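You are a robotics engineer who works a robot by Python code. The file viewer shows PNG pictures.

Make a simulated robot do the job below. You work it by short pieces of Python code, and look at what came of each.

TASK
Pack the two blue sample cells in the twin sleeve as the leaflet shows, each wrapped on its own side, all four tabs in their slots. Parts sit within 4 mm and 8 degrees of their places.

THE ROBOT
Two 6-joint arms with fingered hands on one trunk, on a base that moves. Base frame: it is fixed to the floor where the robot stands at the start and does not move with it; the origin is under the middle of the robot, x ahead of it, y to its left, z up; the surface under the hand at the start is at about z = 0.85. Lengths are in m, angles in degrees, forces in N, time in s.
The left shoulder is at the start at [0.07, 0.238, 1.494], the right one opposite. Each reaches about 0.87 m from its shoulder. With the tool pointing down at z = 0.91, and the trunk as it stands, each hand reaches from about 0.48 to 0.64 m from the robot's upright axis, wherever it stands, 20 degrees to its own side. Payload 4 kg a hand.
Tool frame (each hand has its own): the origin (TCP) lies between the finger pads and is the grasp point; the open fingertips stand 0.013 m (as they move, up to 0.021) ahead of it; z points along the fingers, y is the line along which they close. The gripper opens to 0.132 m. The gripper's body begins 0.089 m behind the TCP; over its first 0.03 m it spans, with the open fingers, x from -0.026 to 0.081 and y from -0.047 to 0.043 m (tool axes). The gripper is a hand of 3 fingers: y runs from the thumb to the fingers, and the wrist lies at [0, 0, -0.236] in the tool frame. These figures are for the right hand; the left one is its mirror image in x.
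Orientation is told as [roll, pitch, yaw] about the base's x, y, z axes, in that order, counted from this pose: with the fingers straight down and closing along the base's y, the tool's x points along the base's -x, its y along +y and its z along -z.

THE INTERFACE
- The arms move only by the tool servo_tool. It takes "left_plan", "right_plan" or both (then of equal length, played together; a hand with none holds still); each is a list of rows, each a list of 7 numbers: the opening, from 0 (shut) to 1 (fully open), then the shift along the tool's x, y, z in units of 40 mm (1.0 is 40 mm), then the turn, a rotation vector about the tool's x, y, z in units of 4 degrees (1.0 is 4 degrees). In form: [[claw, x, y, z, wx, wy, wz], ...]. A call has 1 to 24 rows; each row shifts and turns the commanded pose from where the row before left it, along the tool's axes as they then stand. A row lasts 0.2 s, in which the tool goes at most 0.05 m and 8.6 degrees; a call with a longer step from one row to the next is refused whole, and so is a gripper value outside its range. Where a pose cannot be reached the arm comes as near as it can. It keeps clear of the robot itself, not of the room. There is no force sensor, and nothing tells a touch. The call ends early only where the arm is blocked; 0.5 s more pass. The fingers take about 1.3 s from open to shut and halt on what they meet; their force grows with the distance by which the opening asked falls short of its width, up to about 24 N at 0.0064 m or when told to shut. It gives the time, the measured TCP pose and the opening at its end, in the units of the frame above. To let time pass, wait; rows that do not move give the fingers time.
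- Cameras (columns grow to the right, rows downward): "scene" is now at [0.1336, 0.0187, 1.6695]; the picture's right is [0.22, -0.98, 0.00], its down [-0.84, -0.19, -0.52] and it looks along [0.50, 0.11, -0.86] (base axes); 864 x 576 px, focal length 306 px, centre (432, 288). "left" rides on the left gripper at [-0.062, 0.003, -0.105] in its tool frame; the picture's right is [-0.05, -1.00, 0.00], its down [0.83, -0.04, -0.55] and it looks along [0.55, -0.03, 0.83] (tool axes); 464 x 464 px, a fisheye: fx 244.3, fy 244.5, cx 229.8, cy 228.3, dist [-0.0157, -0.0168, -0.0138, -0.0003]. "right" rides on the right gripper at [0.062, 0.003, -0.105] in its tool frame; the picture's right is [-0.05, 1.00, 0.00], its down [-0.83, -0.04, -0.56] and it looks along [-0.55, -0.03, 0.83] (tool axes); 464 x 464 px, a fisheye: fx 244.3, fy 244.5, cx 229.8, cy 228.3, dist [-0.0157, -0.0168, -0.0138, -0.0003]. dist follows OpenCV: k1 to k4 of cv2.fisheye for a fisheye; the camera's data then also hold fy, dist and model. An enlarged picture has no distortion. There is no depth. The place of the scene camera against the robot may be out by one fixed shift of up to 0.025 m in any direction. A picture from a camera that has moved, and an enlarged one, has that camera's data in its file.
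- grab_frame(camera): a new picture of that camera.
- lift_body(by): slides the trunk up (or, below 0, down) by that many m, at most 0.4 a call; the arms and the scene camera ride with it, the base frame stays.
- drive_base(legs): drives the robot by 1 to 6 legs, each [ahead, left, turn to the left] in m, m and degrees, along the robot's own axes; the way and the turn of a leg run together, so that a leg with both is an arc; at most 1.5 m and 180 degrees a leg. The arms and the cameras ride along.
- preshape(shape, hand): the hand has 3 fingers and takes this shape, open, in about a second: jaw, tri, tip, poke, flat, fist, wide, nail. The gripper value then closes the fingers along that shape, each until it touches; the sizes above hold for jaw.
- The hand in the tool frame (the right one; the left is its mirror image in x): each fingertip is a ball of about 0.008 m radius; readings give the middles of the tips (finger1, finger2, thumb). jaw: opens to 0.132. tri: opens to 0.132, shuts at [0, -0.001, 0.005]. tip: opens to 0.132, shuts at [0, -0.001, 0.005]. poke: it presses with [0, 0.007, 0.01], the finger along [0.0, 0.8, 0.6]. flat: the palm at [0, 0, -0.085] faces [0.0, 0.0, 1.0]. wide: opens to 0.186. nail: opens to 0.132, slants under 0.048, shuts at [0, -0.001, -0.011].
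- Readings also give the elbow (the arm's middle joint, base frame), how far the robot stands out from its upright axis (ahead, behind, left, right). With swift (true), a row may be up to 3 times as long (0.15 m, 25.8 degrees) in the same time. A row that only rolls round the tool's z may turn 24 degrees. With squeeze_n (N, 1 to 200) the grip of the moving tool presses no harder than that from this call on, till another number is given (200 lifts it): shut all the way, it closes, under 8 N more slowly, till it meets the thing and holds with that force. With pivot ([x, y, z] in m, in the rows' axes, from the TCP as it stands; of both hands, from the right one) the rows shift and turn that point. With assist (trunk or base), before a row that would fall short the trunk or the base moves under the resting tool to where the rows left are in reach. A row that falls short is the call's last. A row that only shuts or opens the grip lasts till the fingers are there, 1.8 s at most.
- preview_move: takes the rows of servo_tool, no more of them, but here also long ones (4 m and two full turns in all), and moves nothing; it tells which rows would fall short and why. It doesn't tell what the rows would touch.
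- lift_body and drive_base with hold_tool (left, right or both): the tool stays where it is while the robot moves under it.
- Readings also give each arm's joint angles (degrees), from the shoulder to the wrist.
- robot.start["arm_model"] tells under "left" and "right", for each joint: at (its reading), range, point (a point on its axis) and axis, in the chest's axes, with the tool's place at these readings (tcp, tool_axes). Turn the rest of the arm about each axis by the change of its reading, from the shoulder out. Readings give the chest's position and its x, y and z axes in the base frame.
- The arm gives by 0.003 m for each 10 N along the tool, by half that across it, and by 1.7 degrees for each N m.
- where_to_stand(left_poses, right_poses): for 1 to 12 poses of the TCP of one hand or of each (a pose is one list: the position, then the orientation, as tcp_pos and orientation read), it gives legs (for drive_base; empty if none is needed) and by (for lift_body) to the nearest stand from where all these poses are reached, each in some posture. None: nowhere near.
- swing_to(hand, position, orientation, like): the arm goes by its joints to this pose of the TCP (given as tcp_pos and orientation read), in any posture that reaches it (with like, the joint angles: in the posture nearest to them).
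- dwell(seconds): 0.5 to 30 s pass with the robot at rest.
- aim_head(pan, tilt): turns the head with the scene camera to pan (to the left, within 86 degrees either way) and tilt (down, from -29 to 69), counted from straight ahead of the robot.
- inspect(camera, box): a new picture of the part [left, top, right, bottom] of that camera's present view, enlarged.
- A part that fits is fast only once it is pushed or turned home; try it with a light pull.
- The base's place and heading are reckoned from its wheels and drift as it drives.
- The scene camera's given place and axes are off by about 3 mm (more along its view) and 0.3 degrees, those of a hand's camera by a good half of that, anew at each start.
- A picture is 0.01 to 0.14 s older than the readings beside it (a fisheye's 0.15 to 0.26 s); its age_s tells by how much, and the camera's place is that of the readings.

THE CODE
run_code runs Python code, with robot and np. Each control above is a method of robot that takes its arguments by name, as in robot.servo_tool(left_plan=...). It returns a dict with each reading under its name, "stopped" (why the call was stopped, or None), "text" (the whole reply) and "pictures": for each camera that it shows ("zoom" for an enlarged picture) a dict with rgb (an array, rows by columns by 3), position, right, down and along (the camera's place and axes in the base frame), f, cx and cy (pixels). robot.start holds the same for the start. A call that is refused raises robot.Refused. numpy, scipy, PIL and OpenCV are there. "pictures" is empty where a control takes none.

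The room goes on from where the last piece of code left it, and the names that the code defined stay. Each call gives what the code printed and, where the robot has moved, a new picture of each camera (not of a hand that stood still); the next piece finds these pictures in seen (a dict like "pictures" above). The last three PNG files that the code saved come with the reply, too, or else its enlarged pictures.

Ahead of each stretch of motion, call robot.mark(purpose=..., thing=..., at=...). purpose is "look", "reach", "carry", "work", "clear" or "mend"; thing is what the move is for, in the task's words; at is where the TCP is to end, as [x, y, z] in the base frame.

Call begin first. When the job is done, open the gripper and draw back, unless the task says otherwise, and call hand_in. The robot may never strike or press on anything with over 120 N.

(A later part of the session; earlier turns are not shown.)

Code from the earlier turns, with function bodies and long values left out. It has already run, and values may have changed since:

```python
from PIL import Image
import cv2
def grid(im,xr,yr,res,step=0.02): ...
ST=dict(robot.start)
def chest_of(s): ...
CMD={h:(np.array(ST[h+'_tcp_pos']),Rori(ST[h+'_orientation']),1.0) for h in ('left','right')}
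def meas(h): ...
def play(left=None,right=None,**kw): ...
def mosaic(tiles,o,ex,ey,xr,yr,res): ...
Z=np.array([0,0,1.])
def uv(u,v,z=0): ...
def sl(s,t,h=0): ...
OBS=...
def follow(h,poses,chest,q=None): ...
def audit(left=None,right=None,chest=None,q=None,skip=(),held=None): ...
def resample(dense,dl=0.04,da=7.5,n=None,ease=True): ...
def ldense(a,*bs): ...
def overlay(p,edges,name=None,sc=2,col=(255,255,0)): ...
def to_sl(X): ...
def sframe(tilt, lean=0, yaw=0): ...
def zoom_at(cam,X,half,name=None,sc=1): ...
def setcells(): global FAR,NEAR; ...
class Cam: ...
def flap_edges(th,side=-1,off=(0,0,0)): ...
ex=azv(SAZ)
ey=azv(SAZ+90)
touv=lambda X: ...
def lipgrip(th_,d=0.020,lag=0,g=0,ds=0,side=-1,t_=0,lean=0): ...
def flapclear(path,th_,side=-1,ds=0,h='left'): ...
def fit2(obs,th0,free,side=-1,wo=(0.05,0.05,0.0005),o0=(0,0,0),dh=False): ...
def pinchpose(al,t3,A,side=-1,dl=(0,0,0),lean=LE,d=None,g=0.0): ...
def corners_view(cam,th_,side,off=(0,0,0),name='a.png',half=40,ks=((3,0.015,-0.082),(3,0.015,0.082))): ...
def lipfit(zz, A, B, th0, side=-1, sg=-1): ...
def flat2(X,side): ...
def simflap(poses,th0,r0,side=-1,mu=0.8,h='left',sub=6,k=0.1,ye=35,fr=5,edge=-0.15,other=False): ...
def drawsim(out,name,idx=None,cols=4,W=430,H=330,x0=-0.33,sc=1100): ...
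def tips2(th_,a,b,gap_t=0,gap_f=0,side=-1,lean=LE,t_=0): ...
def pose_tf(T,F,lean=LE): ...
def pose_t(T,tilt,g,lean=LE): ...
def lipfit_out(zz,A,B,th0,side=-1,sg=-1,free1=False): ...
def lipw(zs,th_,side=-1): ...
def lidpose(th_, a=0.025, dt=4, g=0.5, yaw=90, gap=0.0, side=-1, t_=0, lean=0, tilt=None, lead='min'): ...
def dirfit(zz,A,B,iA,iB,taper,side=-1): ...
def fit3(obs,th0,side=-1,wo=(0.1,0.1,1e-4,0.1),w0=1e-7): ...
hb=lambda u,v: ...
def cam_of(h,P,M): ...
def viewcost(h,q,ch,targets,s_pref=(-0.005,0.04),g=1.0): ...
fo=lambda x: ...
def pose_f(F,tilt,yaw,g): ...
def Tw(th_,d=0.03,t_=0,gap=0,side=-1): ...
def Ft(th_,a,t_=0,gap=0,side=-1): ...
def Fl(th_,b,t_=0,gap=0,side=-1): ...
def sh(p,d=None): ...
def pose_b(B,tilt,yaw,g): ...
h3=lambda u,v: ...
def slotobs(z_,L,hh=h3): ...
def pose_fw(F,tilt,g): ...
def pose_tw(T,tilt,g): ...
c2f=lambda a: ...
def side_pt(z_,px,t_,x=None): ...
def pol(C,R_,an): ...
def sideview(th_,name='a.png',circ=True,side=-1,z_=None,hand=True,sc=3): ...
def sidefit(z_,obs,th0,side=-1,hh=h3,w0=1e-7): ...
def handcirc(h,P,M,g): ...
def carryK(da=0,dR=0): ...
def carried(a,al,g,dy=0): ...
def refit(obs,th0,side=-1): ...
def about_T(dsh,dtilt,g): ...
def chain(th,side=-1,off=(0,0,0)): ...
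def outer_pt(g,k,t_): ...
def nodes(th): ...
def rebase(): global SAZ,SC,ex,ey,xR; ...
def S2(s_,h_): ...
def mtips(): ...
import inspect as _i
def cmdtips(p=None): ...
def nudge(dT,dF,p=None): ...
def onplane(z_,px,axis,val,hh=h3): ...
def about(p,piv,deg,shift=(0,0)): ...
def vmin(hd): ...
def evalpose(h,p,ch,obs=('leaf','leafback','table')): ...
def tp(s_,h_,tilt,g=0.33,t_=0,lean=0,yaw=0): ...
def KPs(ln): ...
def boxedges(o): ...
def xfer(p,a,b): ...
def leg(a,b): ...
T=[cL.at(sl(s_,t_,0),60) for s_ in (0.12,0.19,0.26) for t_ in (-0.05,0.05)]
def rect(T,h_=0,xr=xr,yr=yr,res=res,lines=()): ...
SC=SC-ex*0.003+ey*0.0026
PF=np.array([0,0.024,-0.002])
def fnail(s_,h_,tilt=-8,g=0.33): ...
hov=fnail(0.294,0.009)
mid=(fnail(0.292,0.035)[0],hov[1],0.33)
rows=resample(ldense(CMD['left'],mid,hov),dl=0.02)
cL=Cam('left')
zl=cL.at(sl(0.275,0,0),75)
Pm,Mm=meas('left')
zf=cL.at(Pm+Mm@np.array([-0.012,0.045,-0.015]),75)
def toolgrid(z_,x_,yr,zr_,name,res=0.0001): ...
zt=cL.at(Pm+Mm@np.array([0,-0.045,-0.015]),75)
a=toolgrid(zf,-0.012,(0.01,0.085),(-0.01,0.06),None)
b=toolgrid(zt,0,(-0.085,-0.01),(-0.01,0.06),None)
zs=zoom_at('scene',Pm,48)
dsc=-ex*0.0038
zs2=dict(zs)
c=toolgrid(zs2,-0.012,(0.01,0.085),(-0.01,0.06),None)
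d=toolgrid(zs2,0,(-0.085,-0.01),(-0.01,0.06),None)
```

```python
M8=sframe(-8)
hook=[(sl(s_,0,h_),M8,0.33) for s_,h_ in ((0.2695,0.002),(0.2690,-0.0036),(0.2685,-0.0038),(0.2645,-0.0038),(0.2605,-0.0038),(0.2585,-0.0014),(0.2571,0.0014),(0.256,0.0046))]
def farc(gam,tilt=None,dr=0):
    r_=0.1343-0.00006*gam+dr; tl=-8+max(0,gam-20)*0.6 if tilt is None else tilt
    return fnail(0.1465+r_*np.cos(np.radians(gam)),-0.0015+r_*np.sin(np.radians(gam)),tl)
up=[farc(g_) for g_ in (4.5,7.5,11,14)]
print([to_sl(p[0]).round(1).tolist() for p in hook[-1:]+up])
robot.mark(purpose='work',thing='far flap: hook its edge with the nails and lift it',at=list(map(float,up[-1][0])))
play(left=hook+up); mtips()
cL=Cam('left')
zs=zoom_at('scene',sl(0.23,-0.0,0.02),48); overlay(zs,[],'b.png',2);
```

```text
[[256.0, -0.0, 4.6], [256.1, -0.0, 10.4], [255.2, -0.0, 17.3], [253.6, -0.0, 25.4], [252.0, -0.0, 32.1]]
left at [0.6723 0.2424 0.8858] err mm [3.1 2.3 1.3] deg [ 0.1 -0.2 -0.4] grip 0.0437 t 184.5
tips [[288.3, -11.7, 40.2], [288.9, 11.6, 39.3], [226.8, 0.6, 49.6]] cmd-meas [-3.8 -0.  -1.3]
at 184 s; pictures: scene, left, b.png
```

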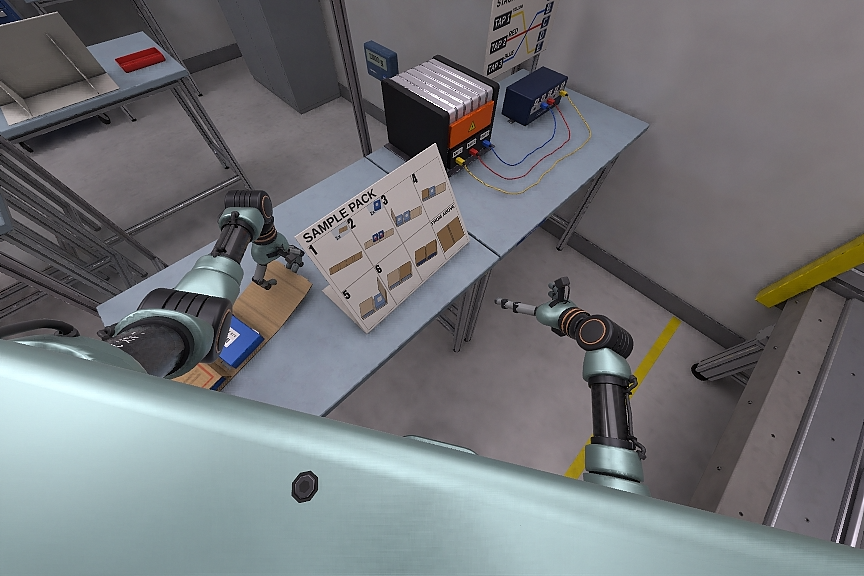

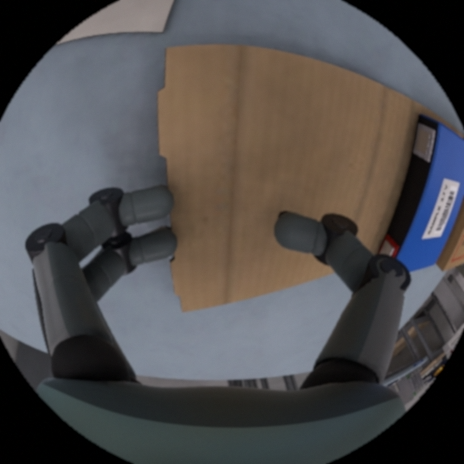

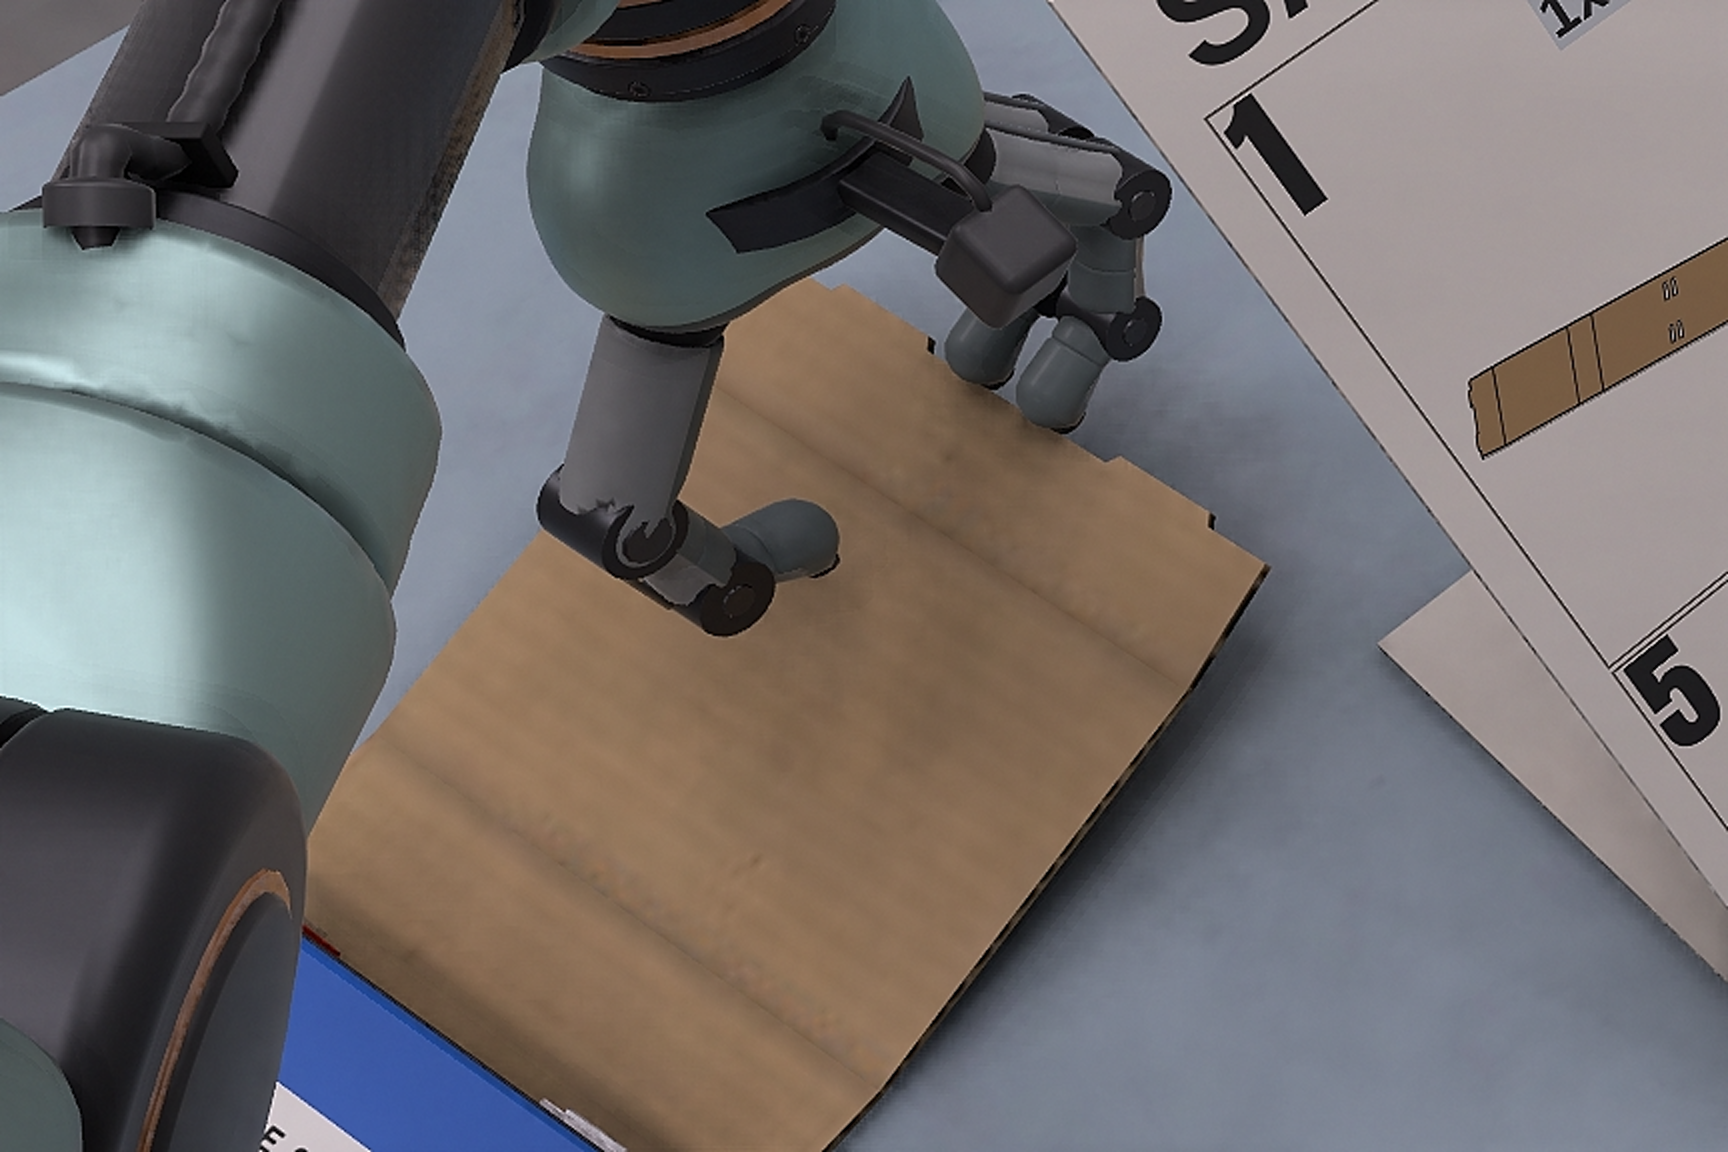

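```python
up=[farc(g_) for g_ in (18,23,29,35,41,46,50,53)]
dn=[farc(50,11,0.001),farc(44,9,0.003),farc(37,6,0.007),farc(30,2,0.012),farc(23,-2,0.016),farc(18,-4,0.017)]
audit(left=up+dn)
robot.mark(purpose='work',thing='far flap: fold it up so it stands clear of the bench',at=list(map(float,up[-1][0])))
play(left=up); mtips()
zs=zoom_at('scene',sl(0.2,-0.0,0.05),56); overlay(zs,[],'b.png',2);
```

```text
left 14 rows; unreachable 0 margin 23.5 maxstep 8.0 end q [ 25.  30.   0.  55.  25. -87. -37.]
  clear {'table': 0.027, 'glass': 0.236, 'leaf': 0.053, 'leafback': 0.063, 'leafbase': 0.085, 'cellN': 0.172, 'cellF': 0.08}
  arm-arm 0.345 at row 0
left at [0.63   0.2123 0.9494] err mm [0.6 1.8 0.7] deg [ 0.2  0.3 -0.1] grip 0.0429 t 186.5
tips [[231.1, -10.2, 113.3], [231.8, 12.5, 114.1], [171.2, 1.5, 102.6]] cmd-meas [-1.6 -1.1 -0.7]
at 187 s; pictures: scene, left, b.png
```

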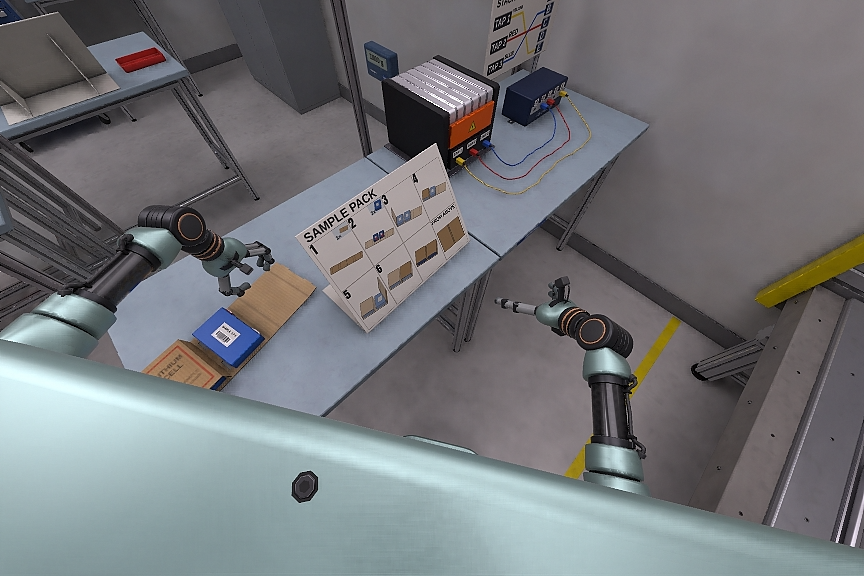

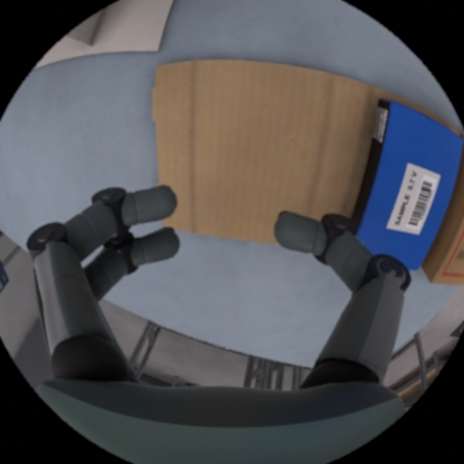

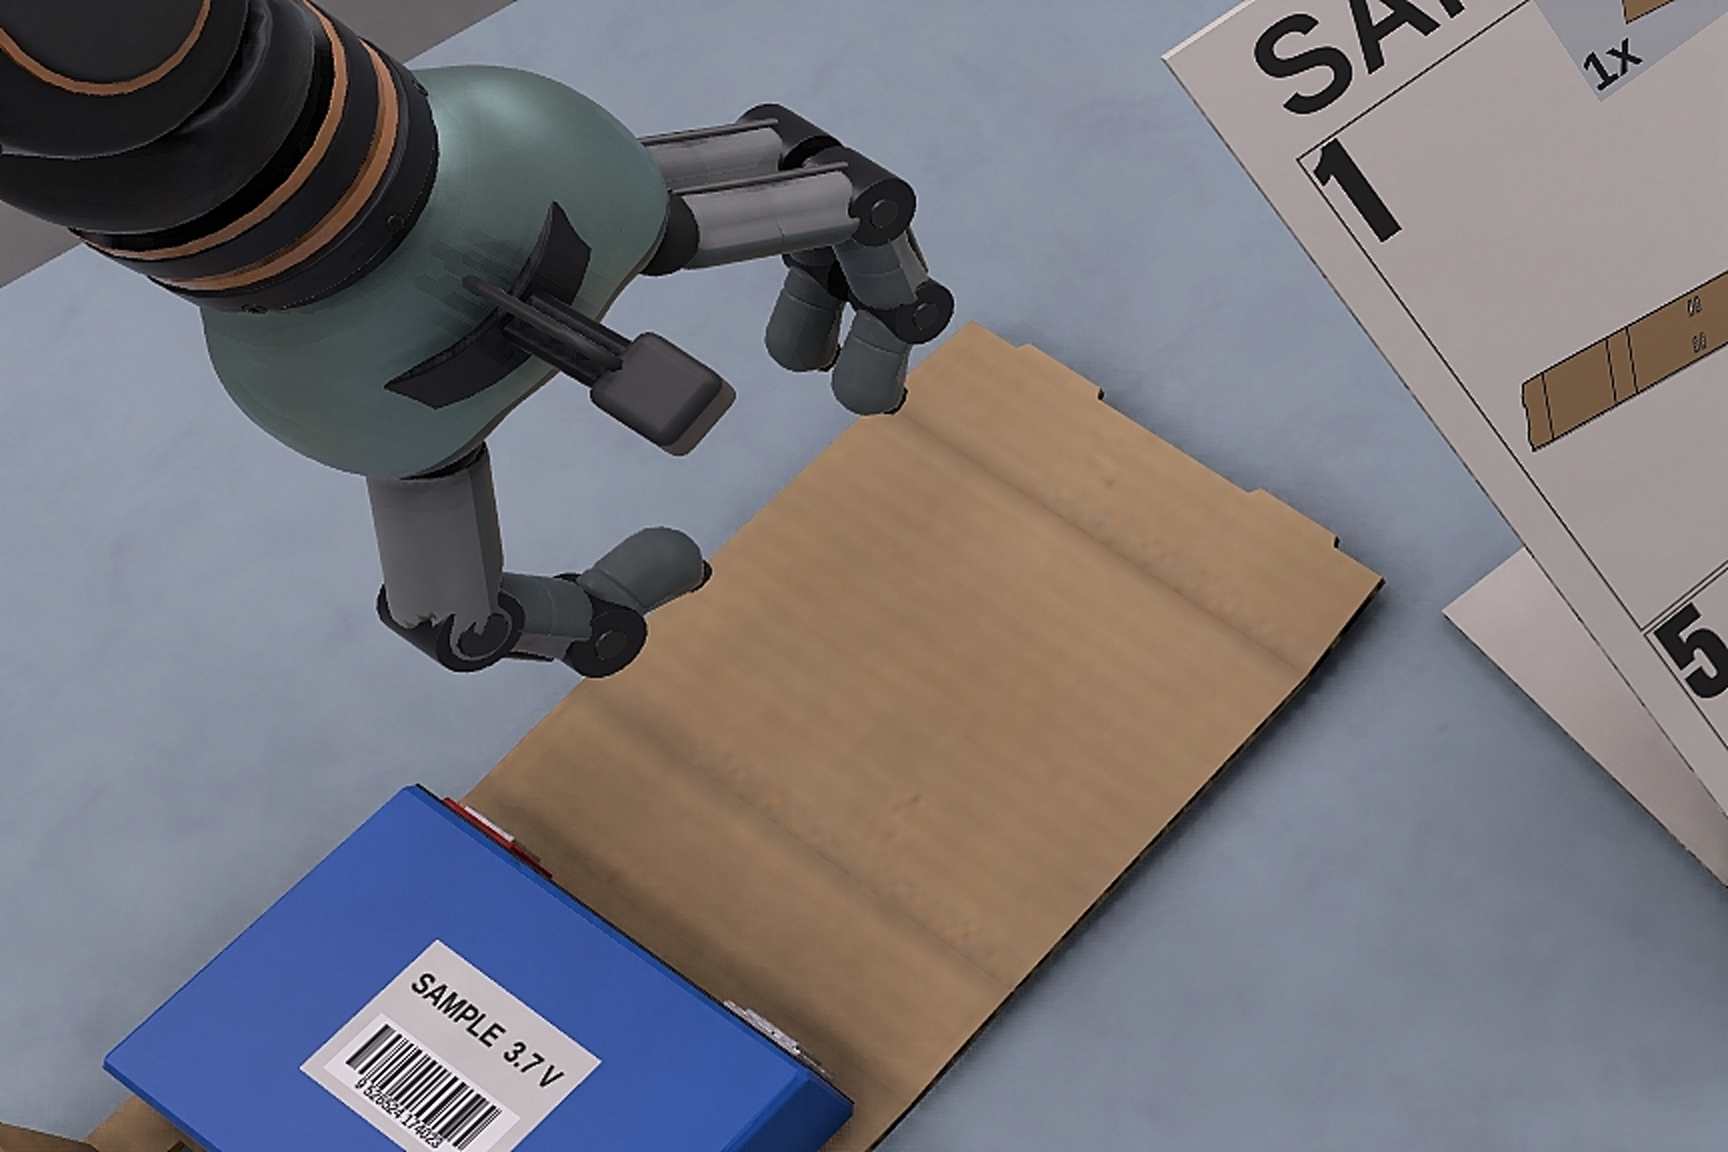

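```python
cL=Cam('left'); T=[cL.at(sl(s_,t_,0),60) for s_ in (0.12,0.19,0.26) for t_ in (-0.05,0.05)]
Image.fromarray(rect(T)).save('a.png')
Image.fromarray(rect([zoom_at('scene',sl(0.2,0,0),50)])).save('b.png')
print(ST['left_fingertips'])
```

```text
[[-0.0112, 0.03, -0.0105], [0.0115, 0.0308, -0.011], [0.0004, -0.0309, -0.0121]]
at 187 s; pictures: a.png, b.png
```

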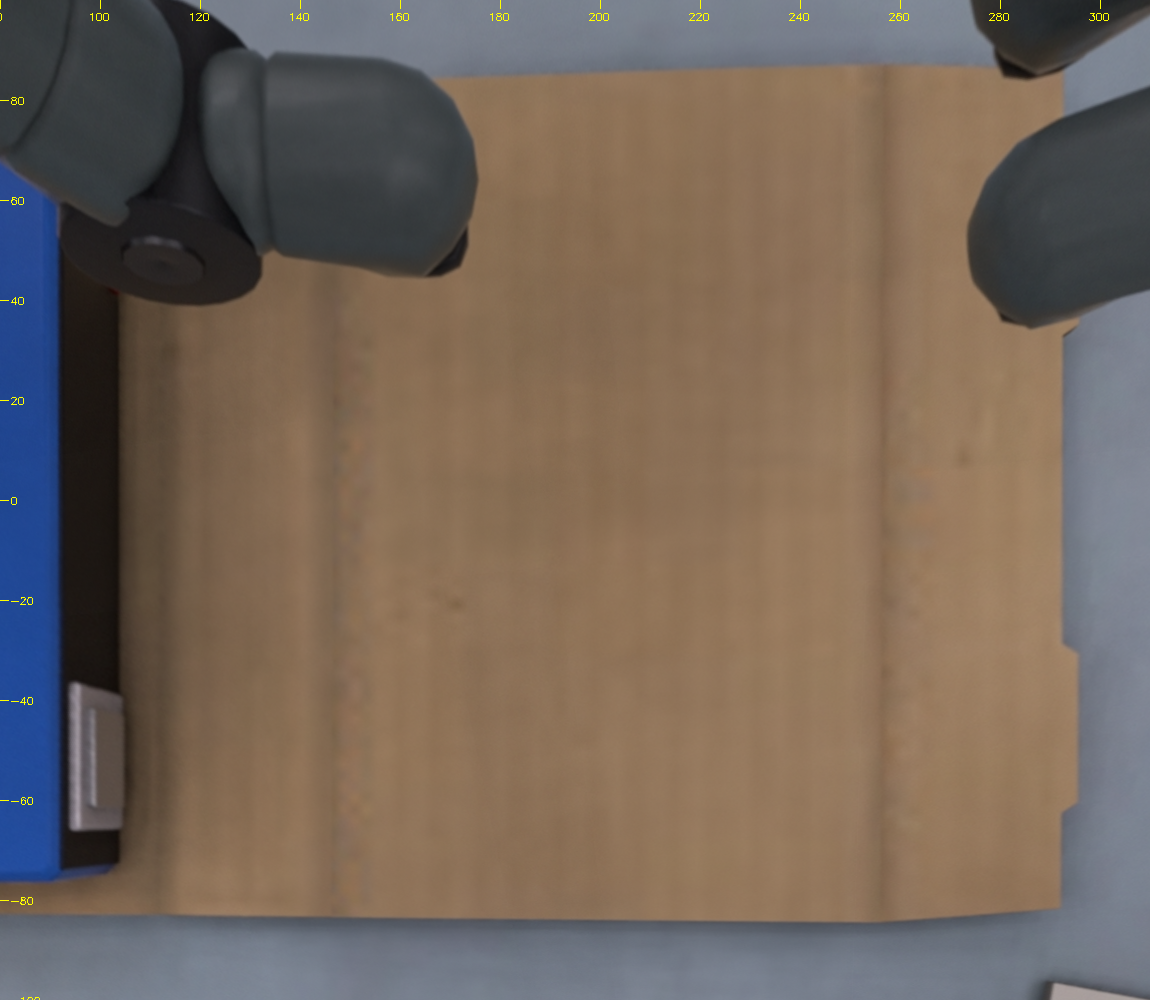

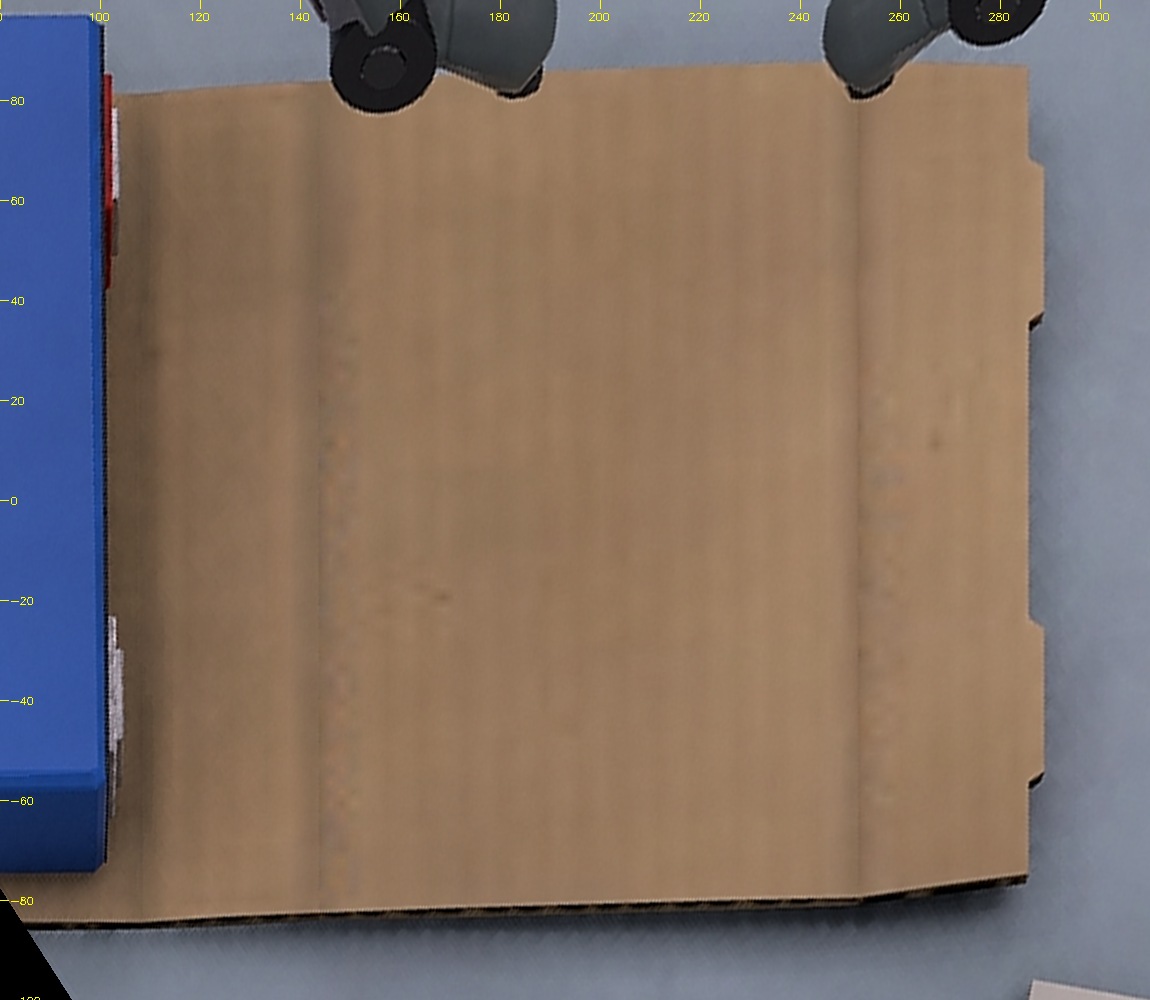

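```python
FC=np.array([0,0.0305,-0.0108]); C2=np.array([0.1482,-0.0015])
def fball(s_,h_,tilt,g=0.33,t_=0): M=sframe(tilt); return (sl(s_,t_,h_)-M@FC,M,g)
T0=-13
def edgepose(gam,r_,tilt):
    E=C2+r_*np.array([np.cos(np.radians(gam)),np.sin(np.radians(gam))]); a=np.radians(3+tilt-T0)
    c=E+0.008*np.array([np.cos(a),np.sin(a)]); return fball(c[0],c[1],tilt)
appr=[fball(0.275,0.075,-3),fball(0.300,0.035,-11),fball(0.302,0.012,T0),fball(0.300,0.0058,T0)]
sw=[(2.8,0.1395,T0),(2.8,0.1365,T0),(3.2,0.134,T0),(5,0.133,T0),(8,0.132,T0),(11.5,0.131,-11),(15,0.130,-7.5),(20,0.1285,-3),(25,0.127,2),(30,0.1255,7),(35,0.124,12),(40,0.1225,17),(45,0.121,22),(50,0.119,26),(55,0.117,30),(60,0.115,33),(65,0.1125,35),(69,0.1105,36),(71,0.1095,36)]
swp=[edgepose(*a) for a in sw]
rows=resample(ldense(CMD['left'],*appr),dl=0.022,da=6)
audit(left=rows+swp)
def hand2d(p):
    # finger geometry in nail shape at g=0.33, as measured
    P,M,g=p; L=[]
    for K_ in (np.array([[0.0305,-0.0108,0.008],[0.0503,-0.0237,0.008],[0.061,-0.055,0.010],[0.031,-0.09,0.011]]),np.array([[-0.031,-0.0118,0.009],[-0.054,-0.014,0.0095],[-0.063,-0.045,0.011],[-0.031,-0.092,0.012]])):
        for a in range(3):
            for k in np.arange(4)/4:
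                y_,z_,r=K_[a]+(K_[a+1]-K_[a])*k; X=to_sl(P+M@np.array([0,y_,z_])); L.append((X[0],X[2],r*1000))
    return np.array(L)
def chain2(th):
    a=np.radians(np.cumsum(th)); pts=[np.array([0,-1.5]),np.array([112.2,-1.5])]
    for x,l in zip(a,(36,106.5,33)): pts.append(pts[-1]+l*np.array([np.cos(x),np.sin(x)]))
    return np.array(pts)
def draw2(items,name='a.png',sc=3.2):
    W=[]
    for p,th in items:
        im=np.full((int(190*sc*0.6),int(330*sc*0.6),3),255,np.uint8); f=lambda s_,h_:(int((s_+10)*sc*0.6),int((175-h_)*sc*0.6))
        cv2.rectangle(im,f(14.5,26.5),f(104.5,0),(60,90,220),-1); cv2.line(im,f(-10,-3),f(320,-3),(0,0,0),1)
        c=chain2(th)
        for a,b in zip(c[:-1],c[1:]): cv2.line(im,f(*a),f(*b),(170,120,60),int(3*sc*0.6))
        for s_,h_,r in hand2d(p): cv2.circle(im,f(s_,h_),int(r*sc*0.6),(0,140,0),1)
        W.append(im)
    while len(W)%3: W.append(W[0]*0+255)
    Image.fromarray(np.vstack([np.hstack(W[i:i+3]) for i in range(0,len(W),3)])).save(name)
def th_of(gam,r_):
    r_*=1000; t3=np.degrees(np.arccos(np.clip((r_*r_-106.5**2-33**2)/(2*106.5*33),-1,1))); return [0,gam-np.degrees(np.arcsin(33*np.sin(np.radians(t3))/r_)),t3]
draw2([(edgepose(g_,r_+0.004*(i>0),t_),th_of(g_,min(0.1395,r_+0.004))) for i,(g_,r_,t_) in enumerate(sw) if i%2==0 and i!=2])
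```

```text
left 26 rows; unreachable 1 margin -2.5 maxstep 18.0 end q [-34.  68.   0.  86. 106. -25. -53.]
  clear {'table': -0.014, 'glass': 0.23, 'leaf': 0.018, 'leafback': 0.049, 'leafbase': 0.077, 'cellN': 0.117, 'cellF': 0.036}
  arm-arm 0.345 at row 0
at 187 s; pictures: a.png
```

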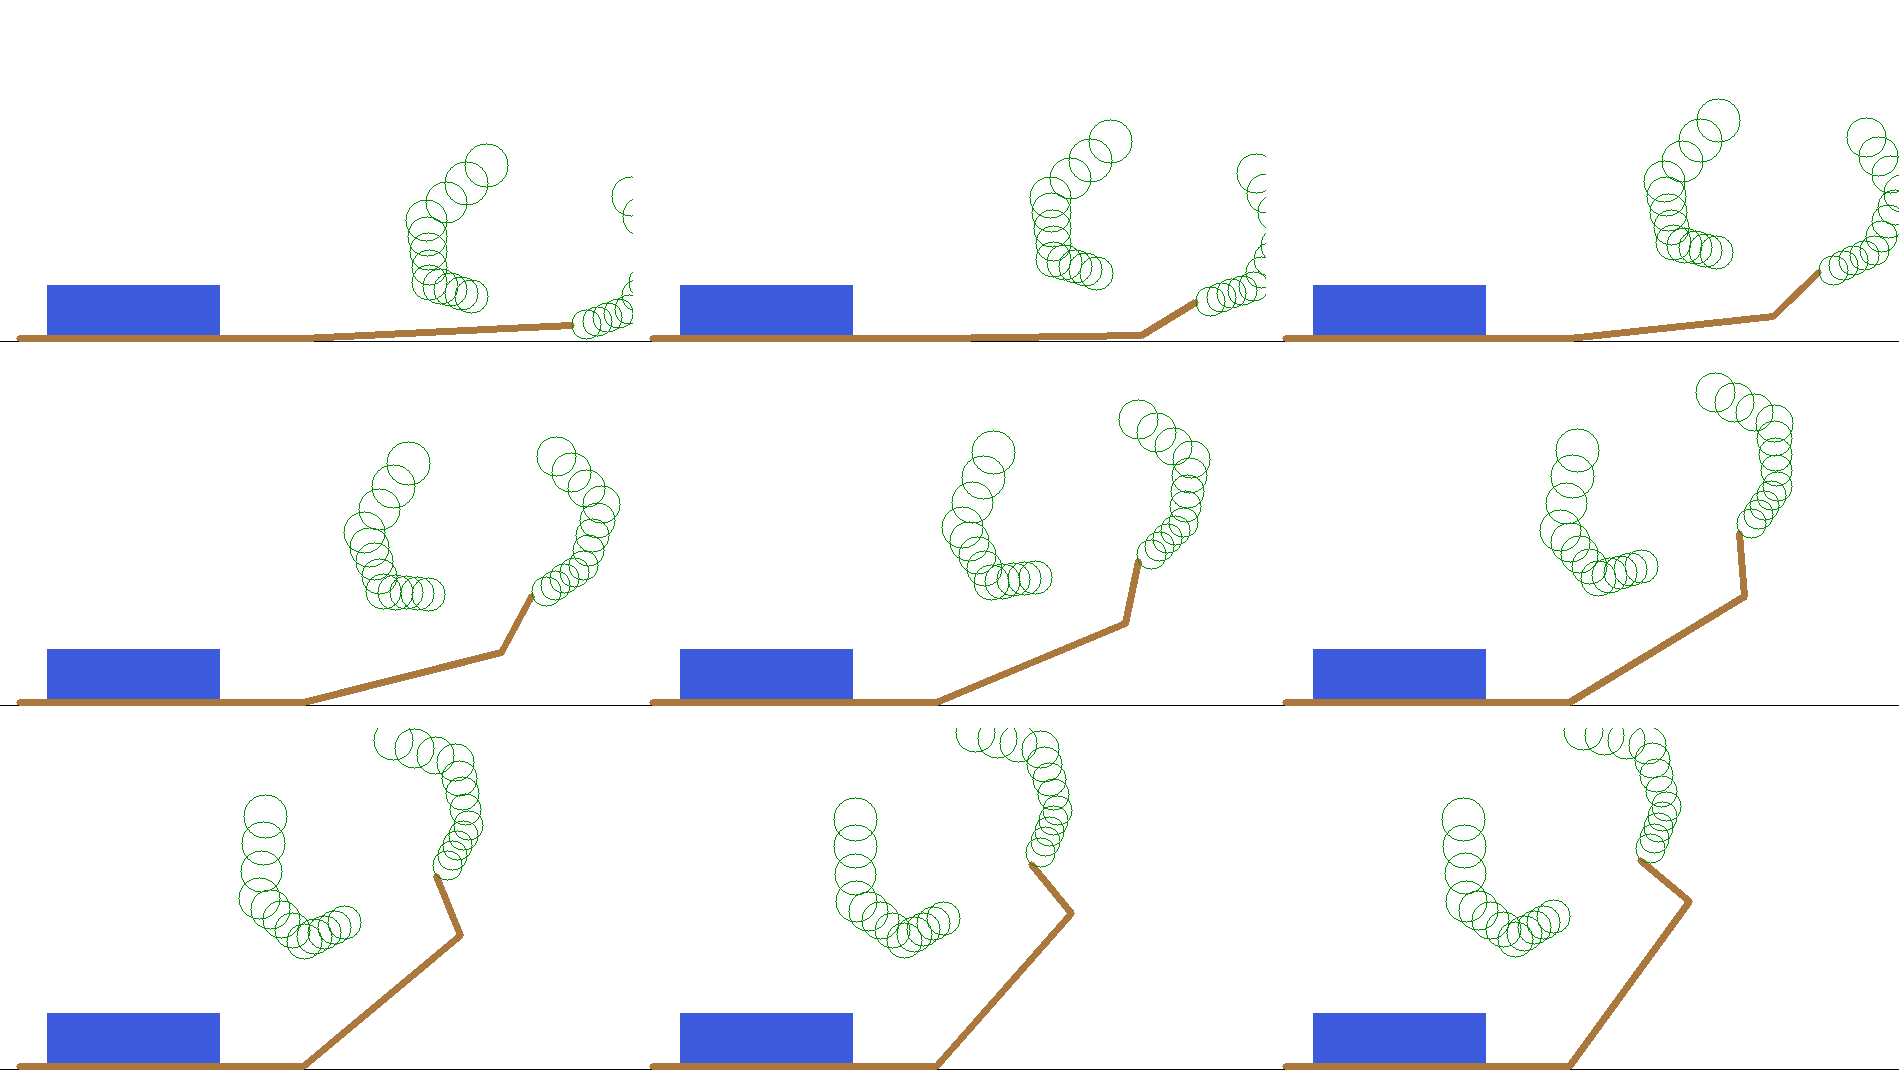

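```python
T0=-11
sw=[(2.8,0.1395,T0),(2.8,0.1365,T0),(3.2,0.134,T0),(5,0.133,T0),(8,0.132,T0),(11.5,0.131,-10),(15,0.130,-7.5),(20,0.1285,-3.5),(25,0.127,0.5),(30,0.1255,4.5),(35,0.124,8.5),(40,0.1225,12.5),(45,0.121,16),(50,0.119,19),(55,0.117,21.5),(60,0.115,23),(65,0.1125,24),(69,0.1105,25),(71,0.1095,25)]
swp=[edgepose(*a) for a in sw]
appr=[fball(0.275,0.075,-3),fball(0.300,0.035,-9),fball(0.302,0.012,T0),fball(0.300,0.0058,T0)]
rows=resample(ldense(CMD['left'],*appr),dl=0.022,da=6)
fin=[edgepose(*a) for a in ((62,0.1,26),(54,0.094,26),(46,0.089,26))]
audit(left=rows+swp+fin)
for q in follow('left',rows+swp+fin,chest_of(ST))[::2]: print(None if q is None else q.round(),end='')
```

```text
left 29 rows; unreachable 0 margin 1.4 maxstep 14.0 end q [-15.  53.   0.  79.  73. -48. -38.]
  clear {'table': -0.014, 'glass': 0.231, 'leaf': 0.019, 'leafback': 0.051, 'leafbase': 0.077, 'cellN': 0.123, 'cellF': 0.026}
  arm-arm 0.345 at row 0
[  1.  49.   0.  82.  53. -78. -27.][ 19.  34.   0.  65.  31. -91. -34.][ 32.  27.   0.  44.  17. -86. -38.][ 42.  24.   0.  22.  11. -76. -41.][ 38.  24.   0.  28.  12. -78. -41.][ 36.  25.   0.  33.  14. -81. -40.][ 31.  27.   0.  43.  17. -85. -39.][ 22.  31.   0.  57.  27. -86. -36.][ 12.  38.   0.  69.  40. -81. -33.][  1.  46.   0.  78.  52. -72. -30.][ -9.  54.   0.  83.  64. -60. -29.][-19.  61.   0.  86.  74. -49. -30.][-27.  67.   0.  88.  82. -40. -31.][-22.  61.   0.  85.  79. -43. -34.][-15.  53.   0.  79.  73. -48. -38.]
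at 187 s; pictures: none, as the robot has not moved
```

```python
T0=-9
sw=[(2.8,0.1395,T0),(2.8,0.1365,T0),(3.2,0.134,T0),(5,0.133,T0),(8,0.132,T0),(11.5,0.131,-8.5),(15,0.130,-6.5),(20,0.1285,-3),(25,0.127,1),(30,0.1255,5),(35,0.124,9),(40,0.1225,13),(45,0.121,16.5),(50,0.119,19.5),(55,0.117,22),(60,0.115,24),(65,0.1125,25),(69,0.1105,26),(71,0.1095,26)]
swp=[edgepose(*a) for a in sw]
appr=[fball(0.275,0.075,-2),fball(0.2995,0.035,-7),fball(0.3005,0.012,T0),fball(0.2995,0.0058,T0)]
rows=resample(ldense(CMD['left'],*appr),dl=0.022,da=6)
audit(left=rows+swp[:9])
robot.mark(purpose='mend',thing='far flap: catch its edge again with the finger pads',at=list(map(float,rows[-1][0])))
play(left=rows); mtips()
cL=Cam('left'); zl=cL.at(sl(0.28,0,0.005),75,'a.png',3)
zs=zoom_at('scene',sl(0.27,-0.0,0.02),48,'b.png',2)
```

```text
left 16 rows; unreachable 0 margin 6.2 maxstep 12.0 end q [ 16.  35.   0.  64.  34. -84. -35.]
  clear {'table': -0.015, 'glass': 0.233, 'leaf': 0.023, 'leafback': 0.054, 'leafbase': 0.077, 'cellN': 0.179, 'cellF': 0.082}
  arm-arm 0.345 at row 0
left at [0.6835 0.2499 0.8536] err mm [1.7 0.4 1.3] deg [ 0.  -0.2 -0.1] grip 0.0432 t 188.4
tips [[300.5, -11.9, 7.0], [301.4, 10.8, 7.4], [240.6, -0.2, 17.9]] cmd-meas [-1.6  0.7 -1.3]
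at 188 s; pictures: scene, left, a.png, b.png
```

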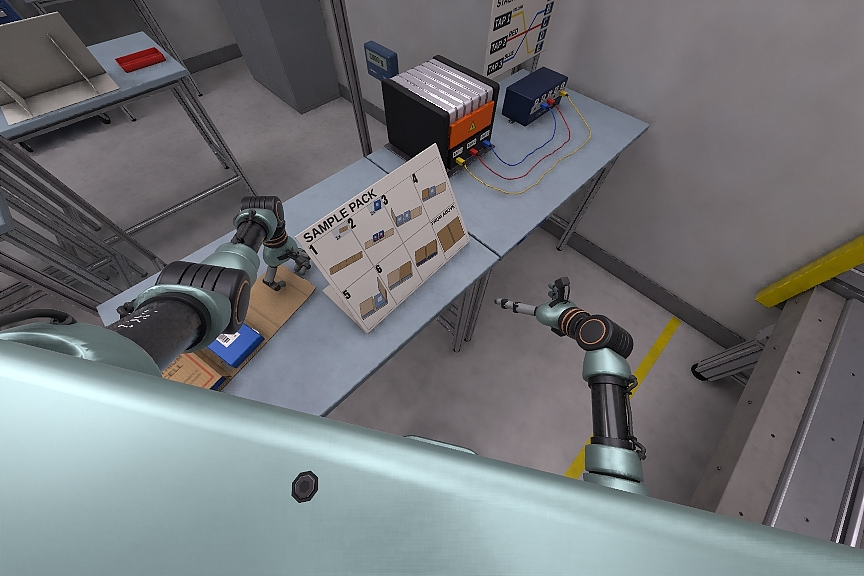

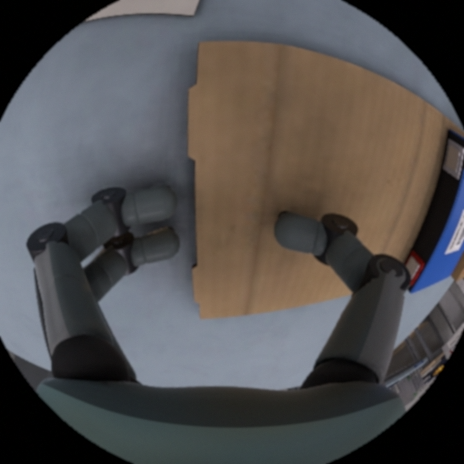

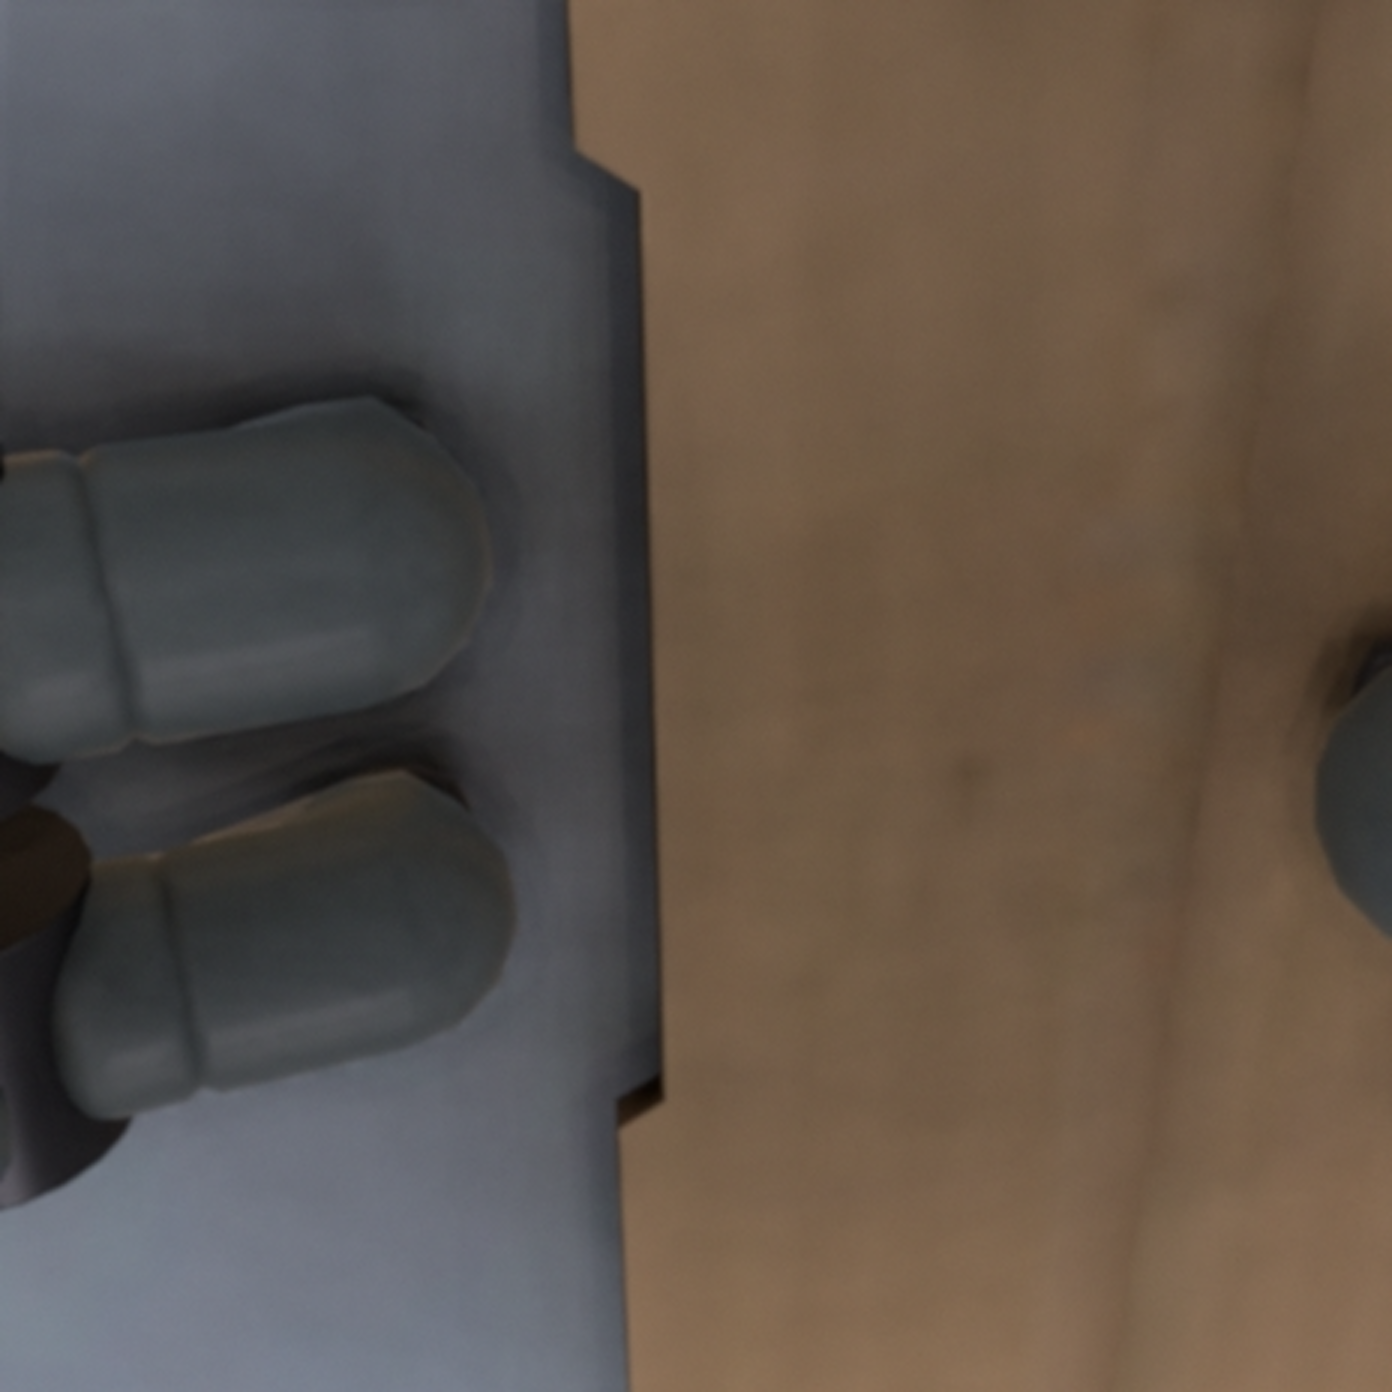

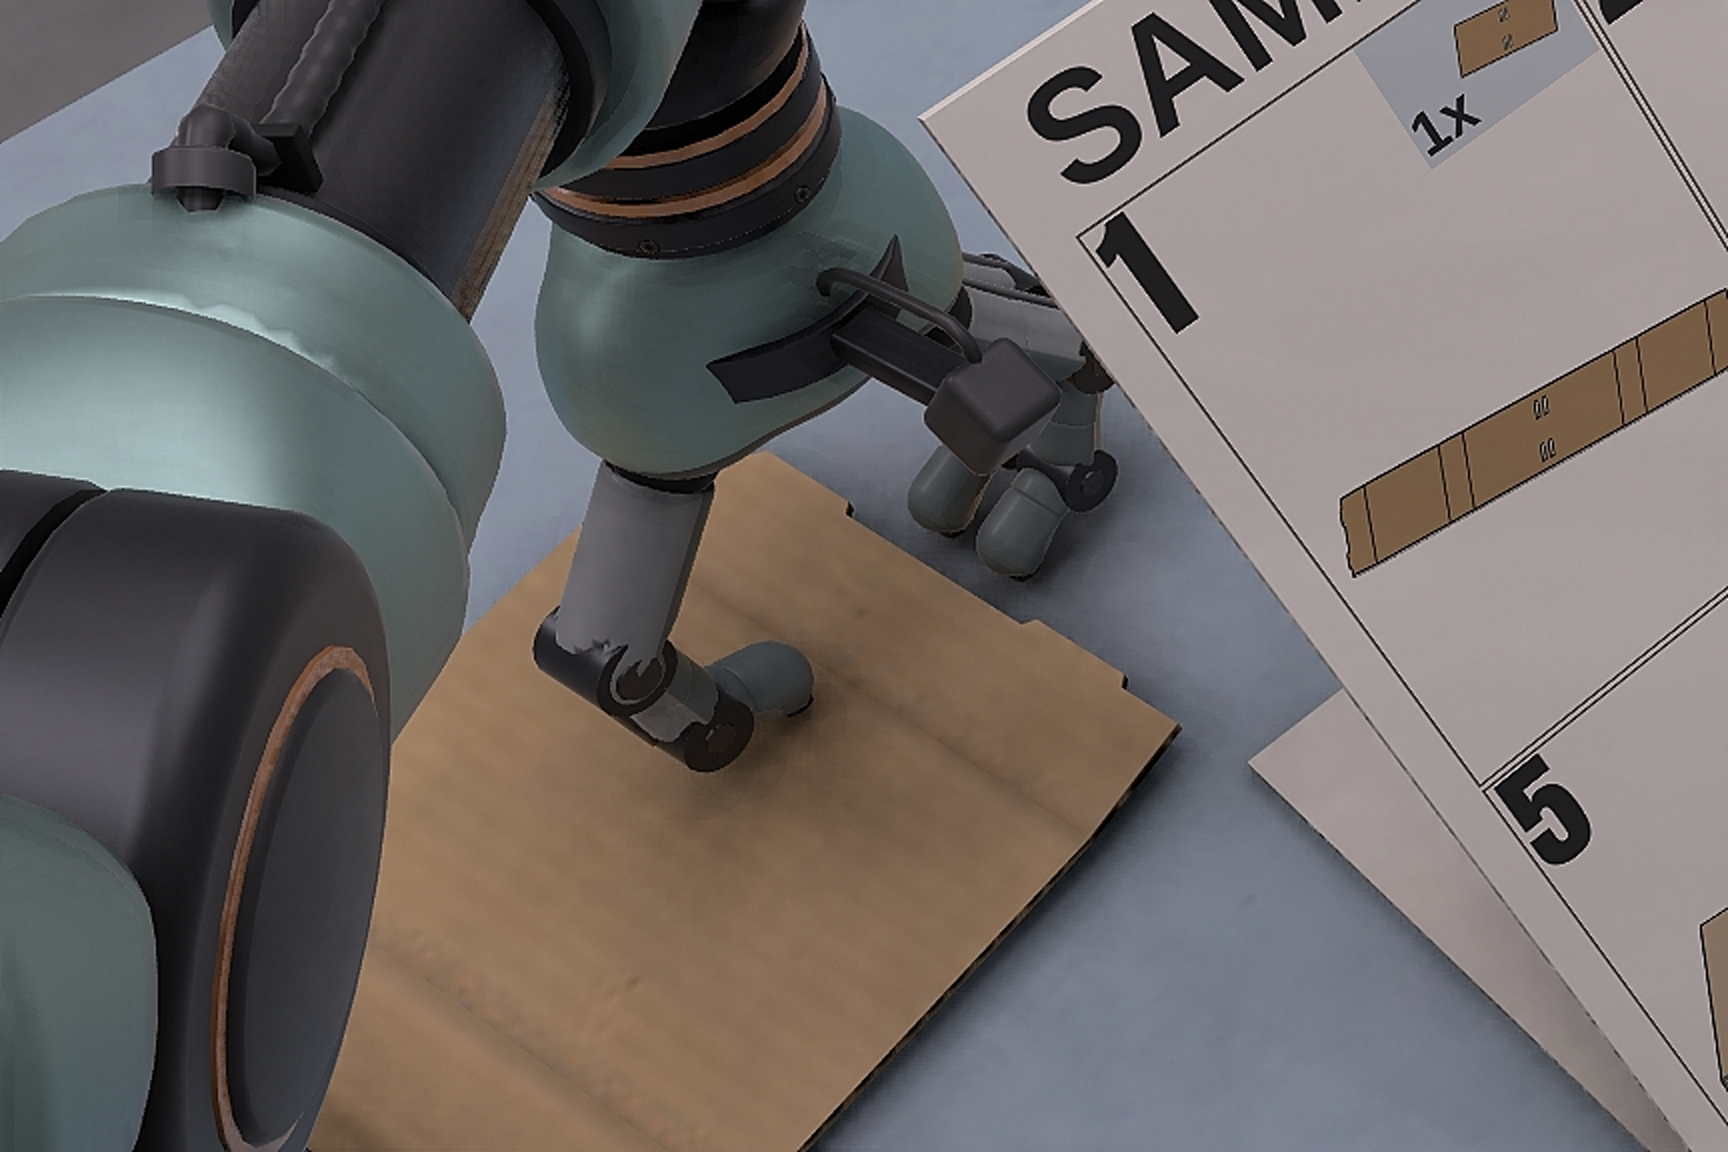

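```python
for hh in (0.002,0.004,0.006,0.008,0.010): print(hh,onplane(zl,(638,191),'h',hh),onplane(zl,(664,1100),'h',hh),onplane(zl,(575,150),'h',hh),onplane(zl,(616,1104),'h',hh))
print(onplane(zl,(492,560),'h',0.007),onplane(zl,(516,915),'h',0.007))
zl2=cL.at(sl(0.275,-0.07,0.005),60,'a.png',3); zl3=cL.at(sl(0.275,0.07,0.005),60,'b.png',3)
```

```text
0.002 [284.5 -29.1   2. ] [284.7  31.3   2. ] [287.5 -31.1   2. ] [287.8  31.4   2. ]
0.004 [284.6 -29.7   4. ] [284.8  29.5   4. ] [287.5 -31.7   4. ] [287.8  29.5   4. ]
0.006 [284.6 -30.4   6. ] [284.8  27.6   6. ] [287.5 -32.3   6. ] [287.8  27.7   6. ]
0.008 [284.7 -31.    8. ] [284.9  25.8   8. ] [287.5 -32.9   8. ] [287.8  25.8   8. ]
0.01 [284.7 -31.7  10. ] [284.9  23.9  10. ] [287.4 -33.5  10. ] [287.8  24.   10. ]
[292.7 -11.5   7. ] [292.9  11.6   7. ]
at 188 s; pictures: a.png, b.png
```

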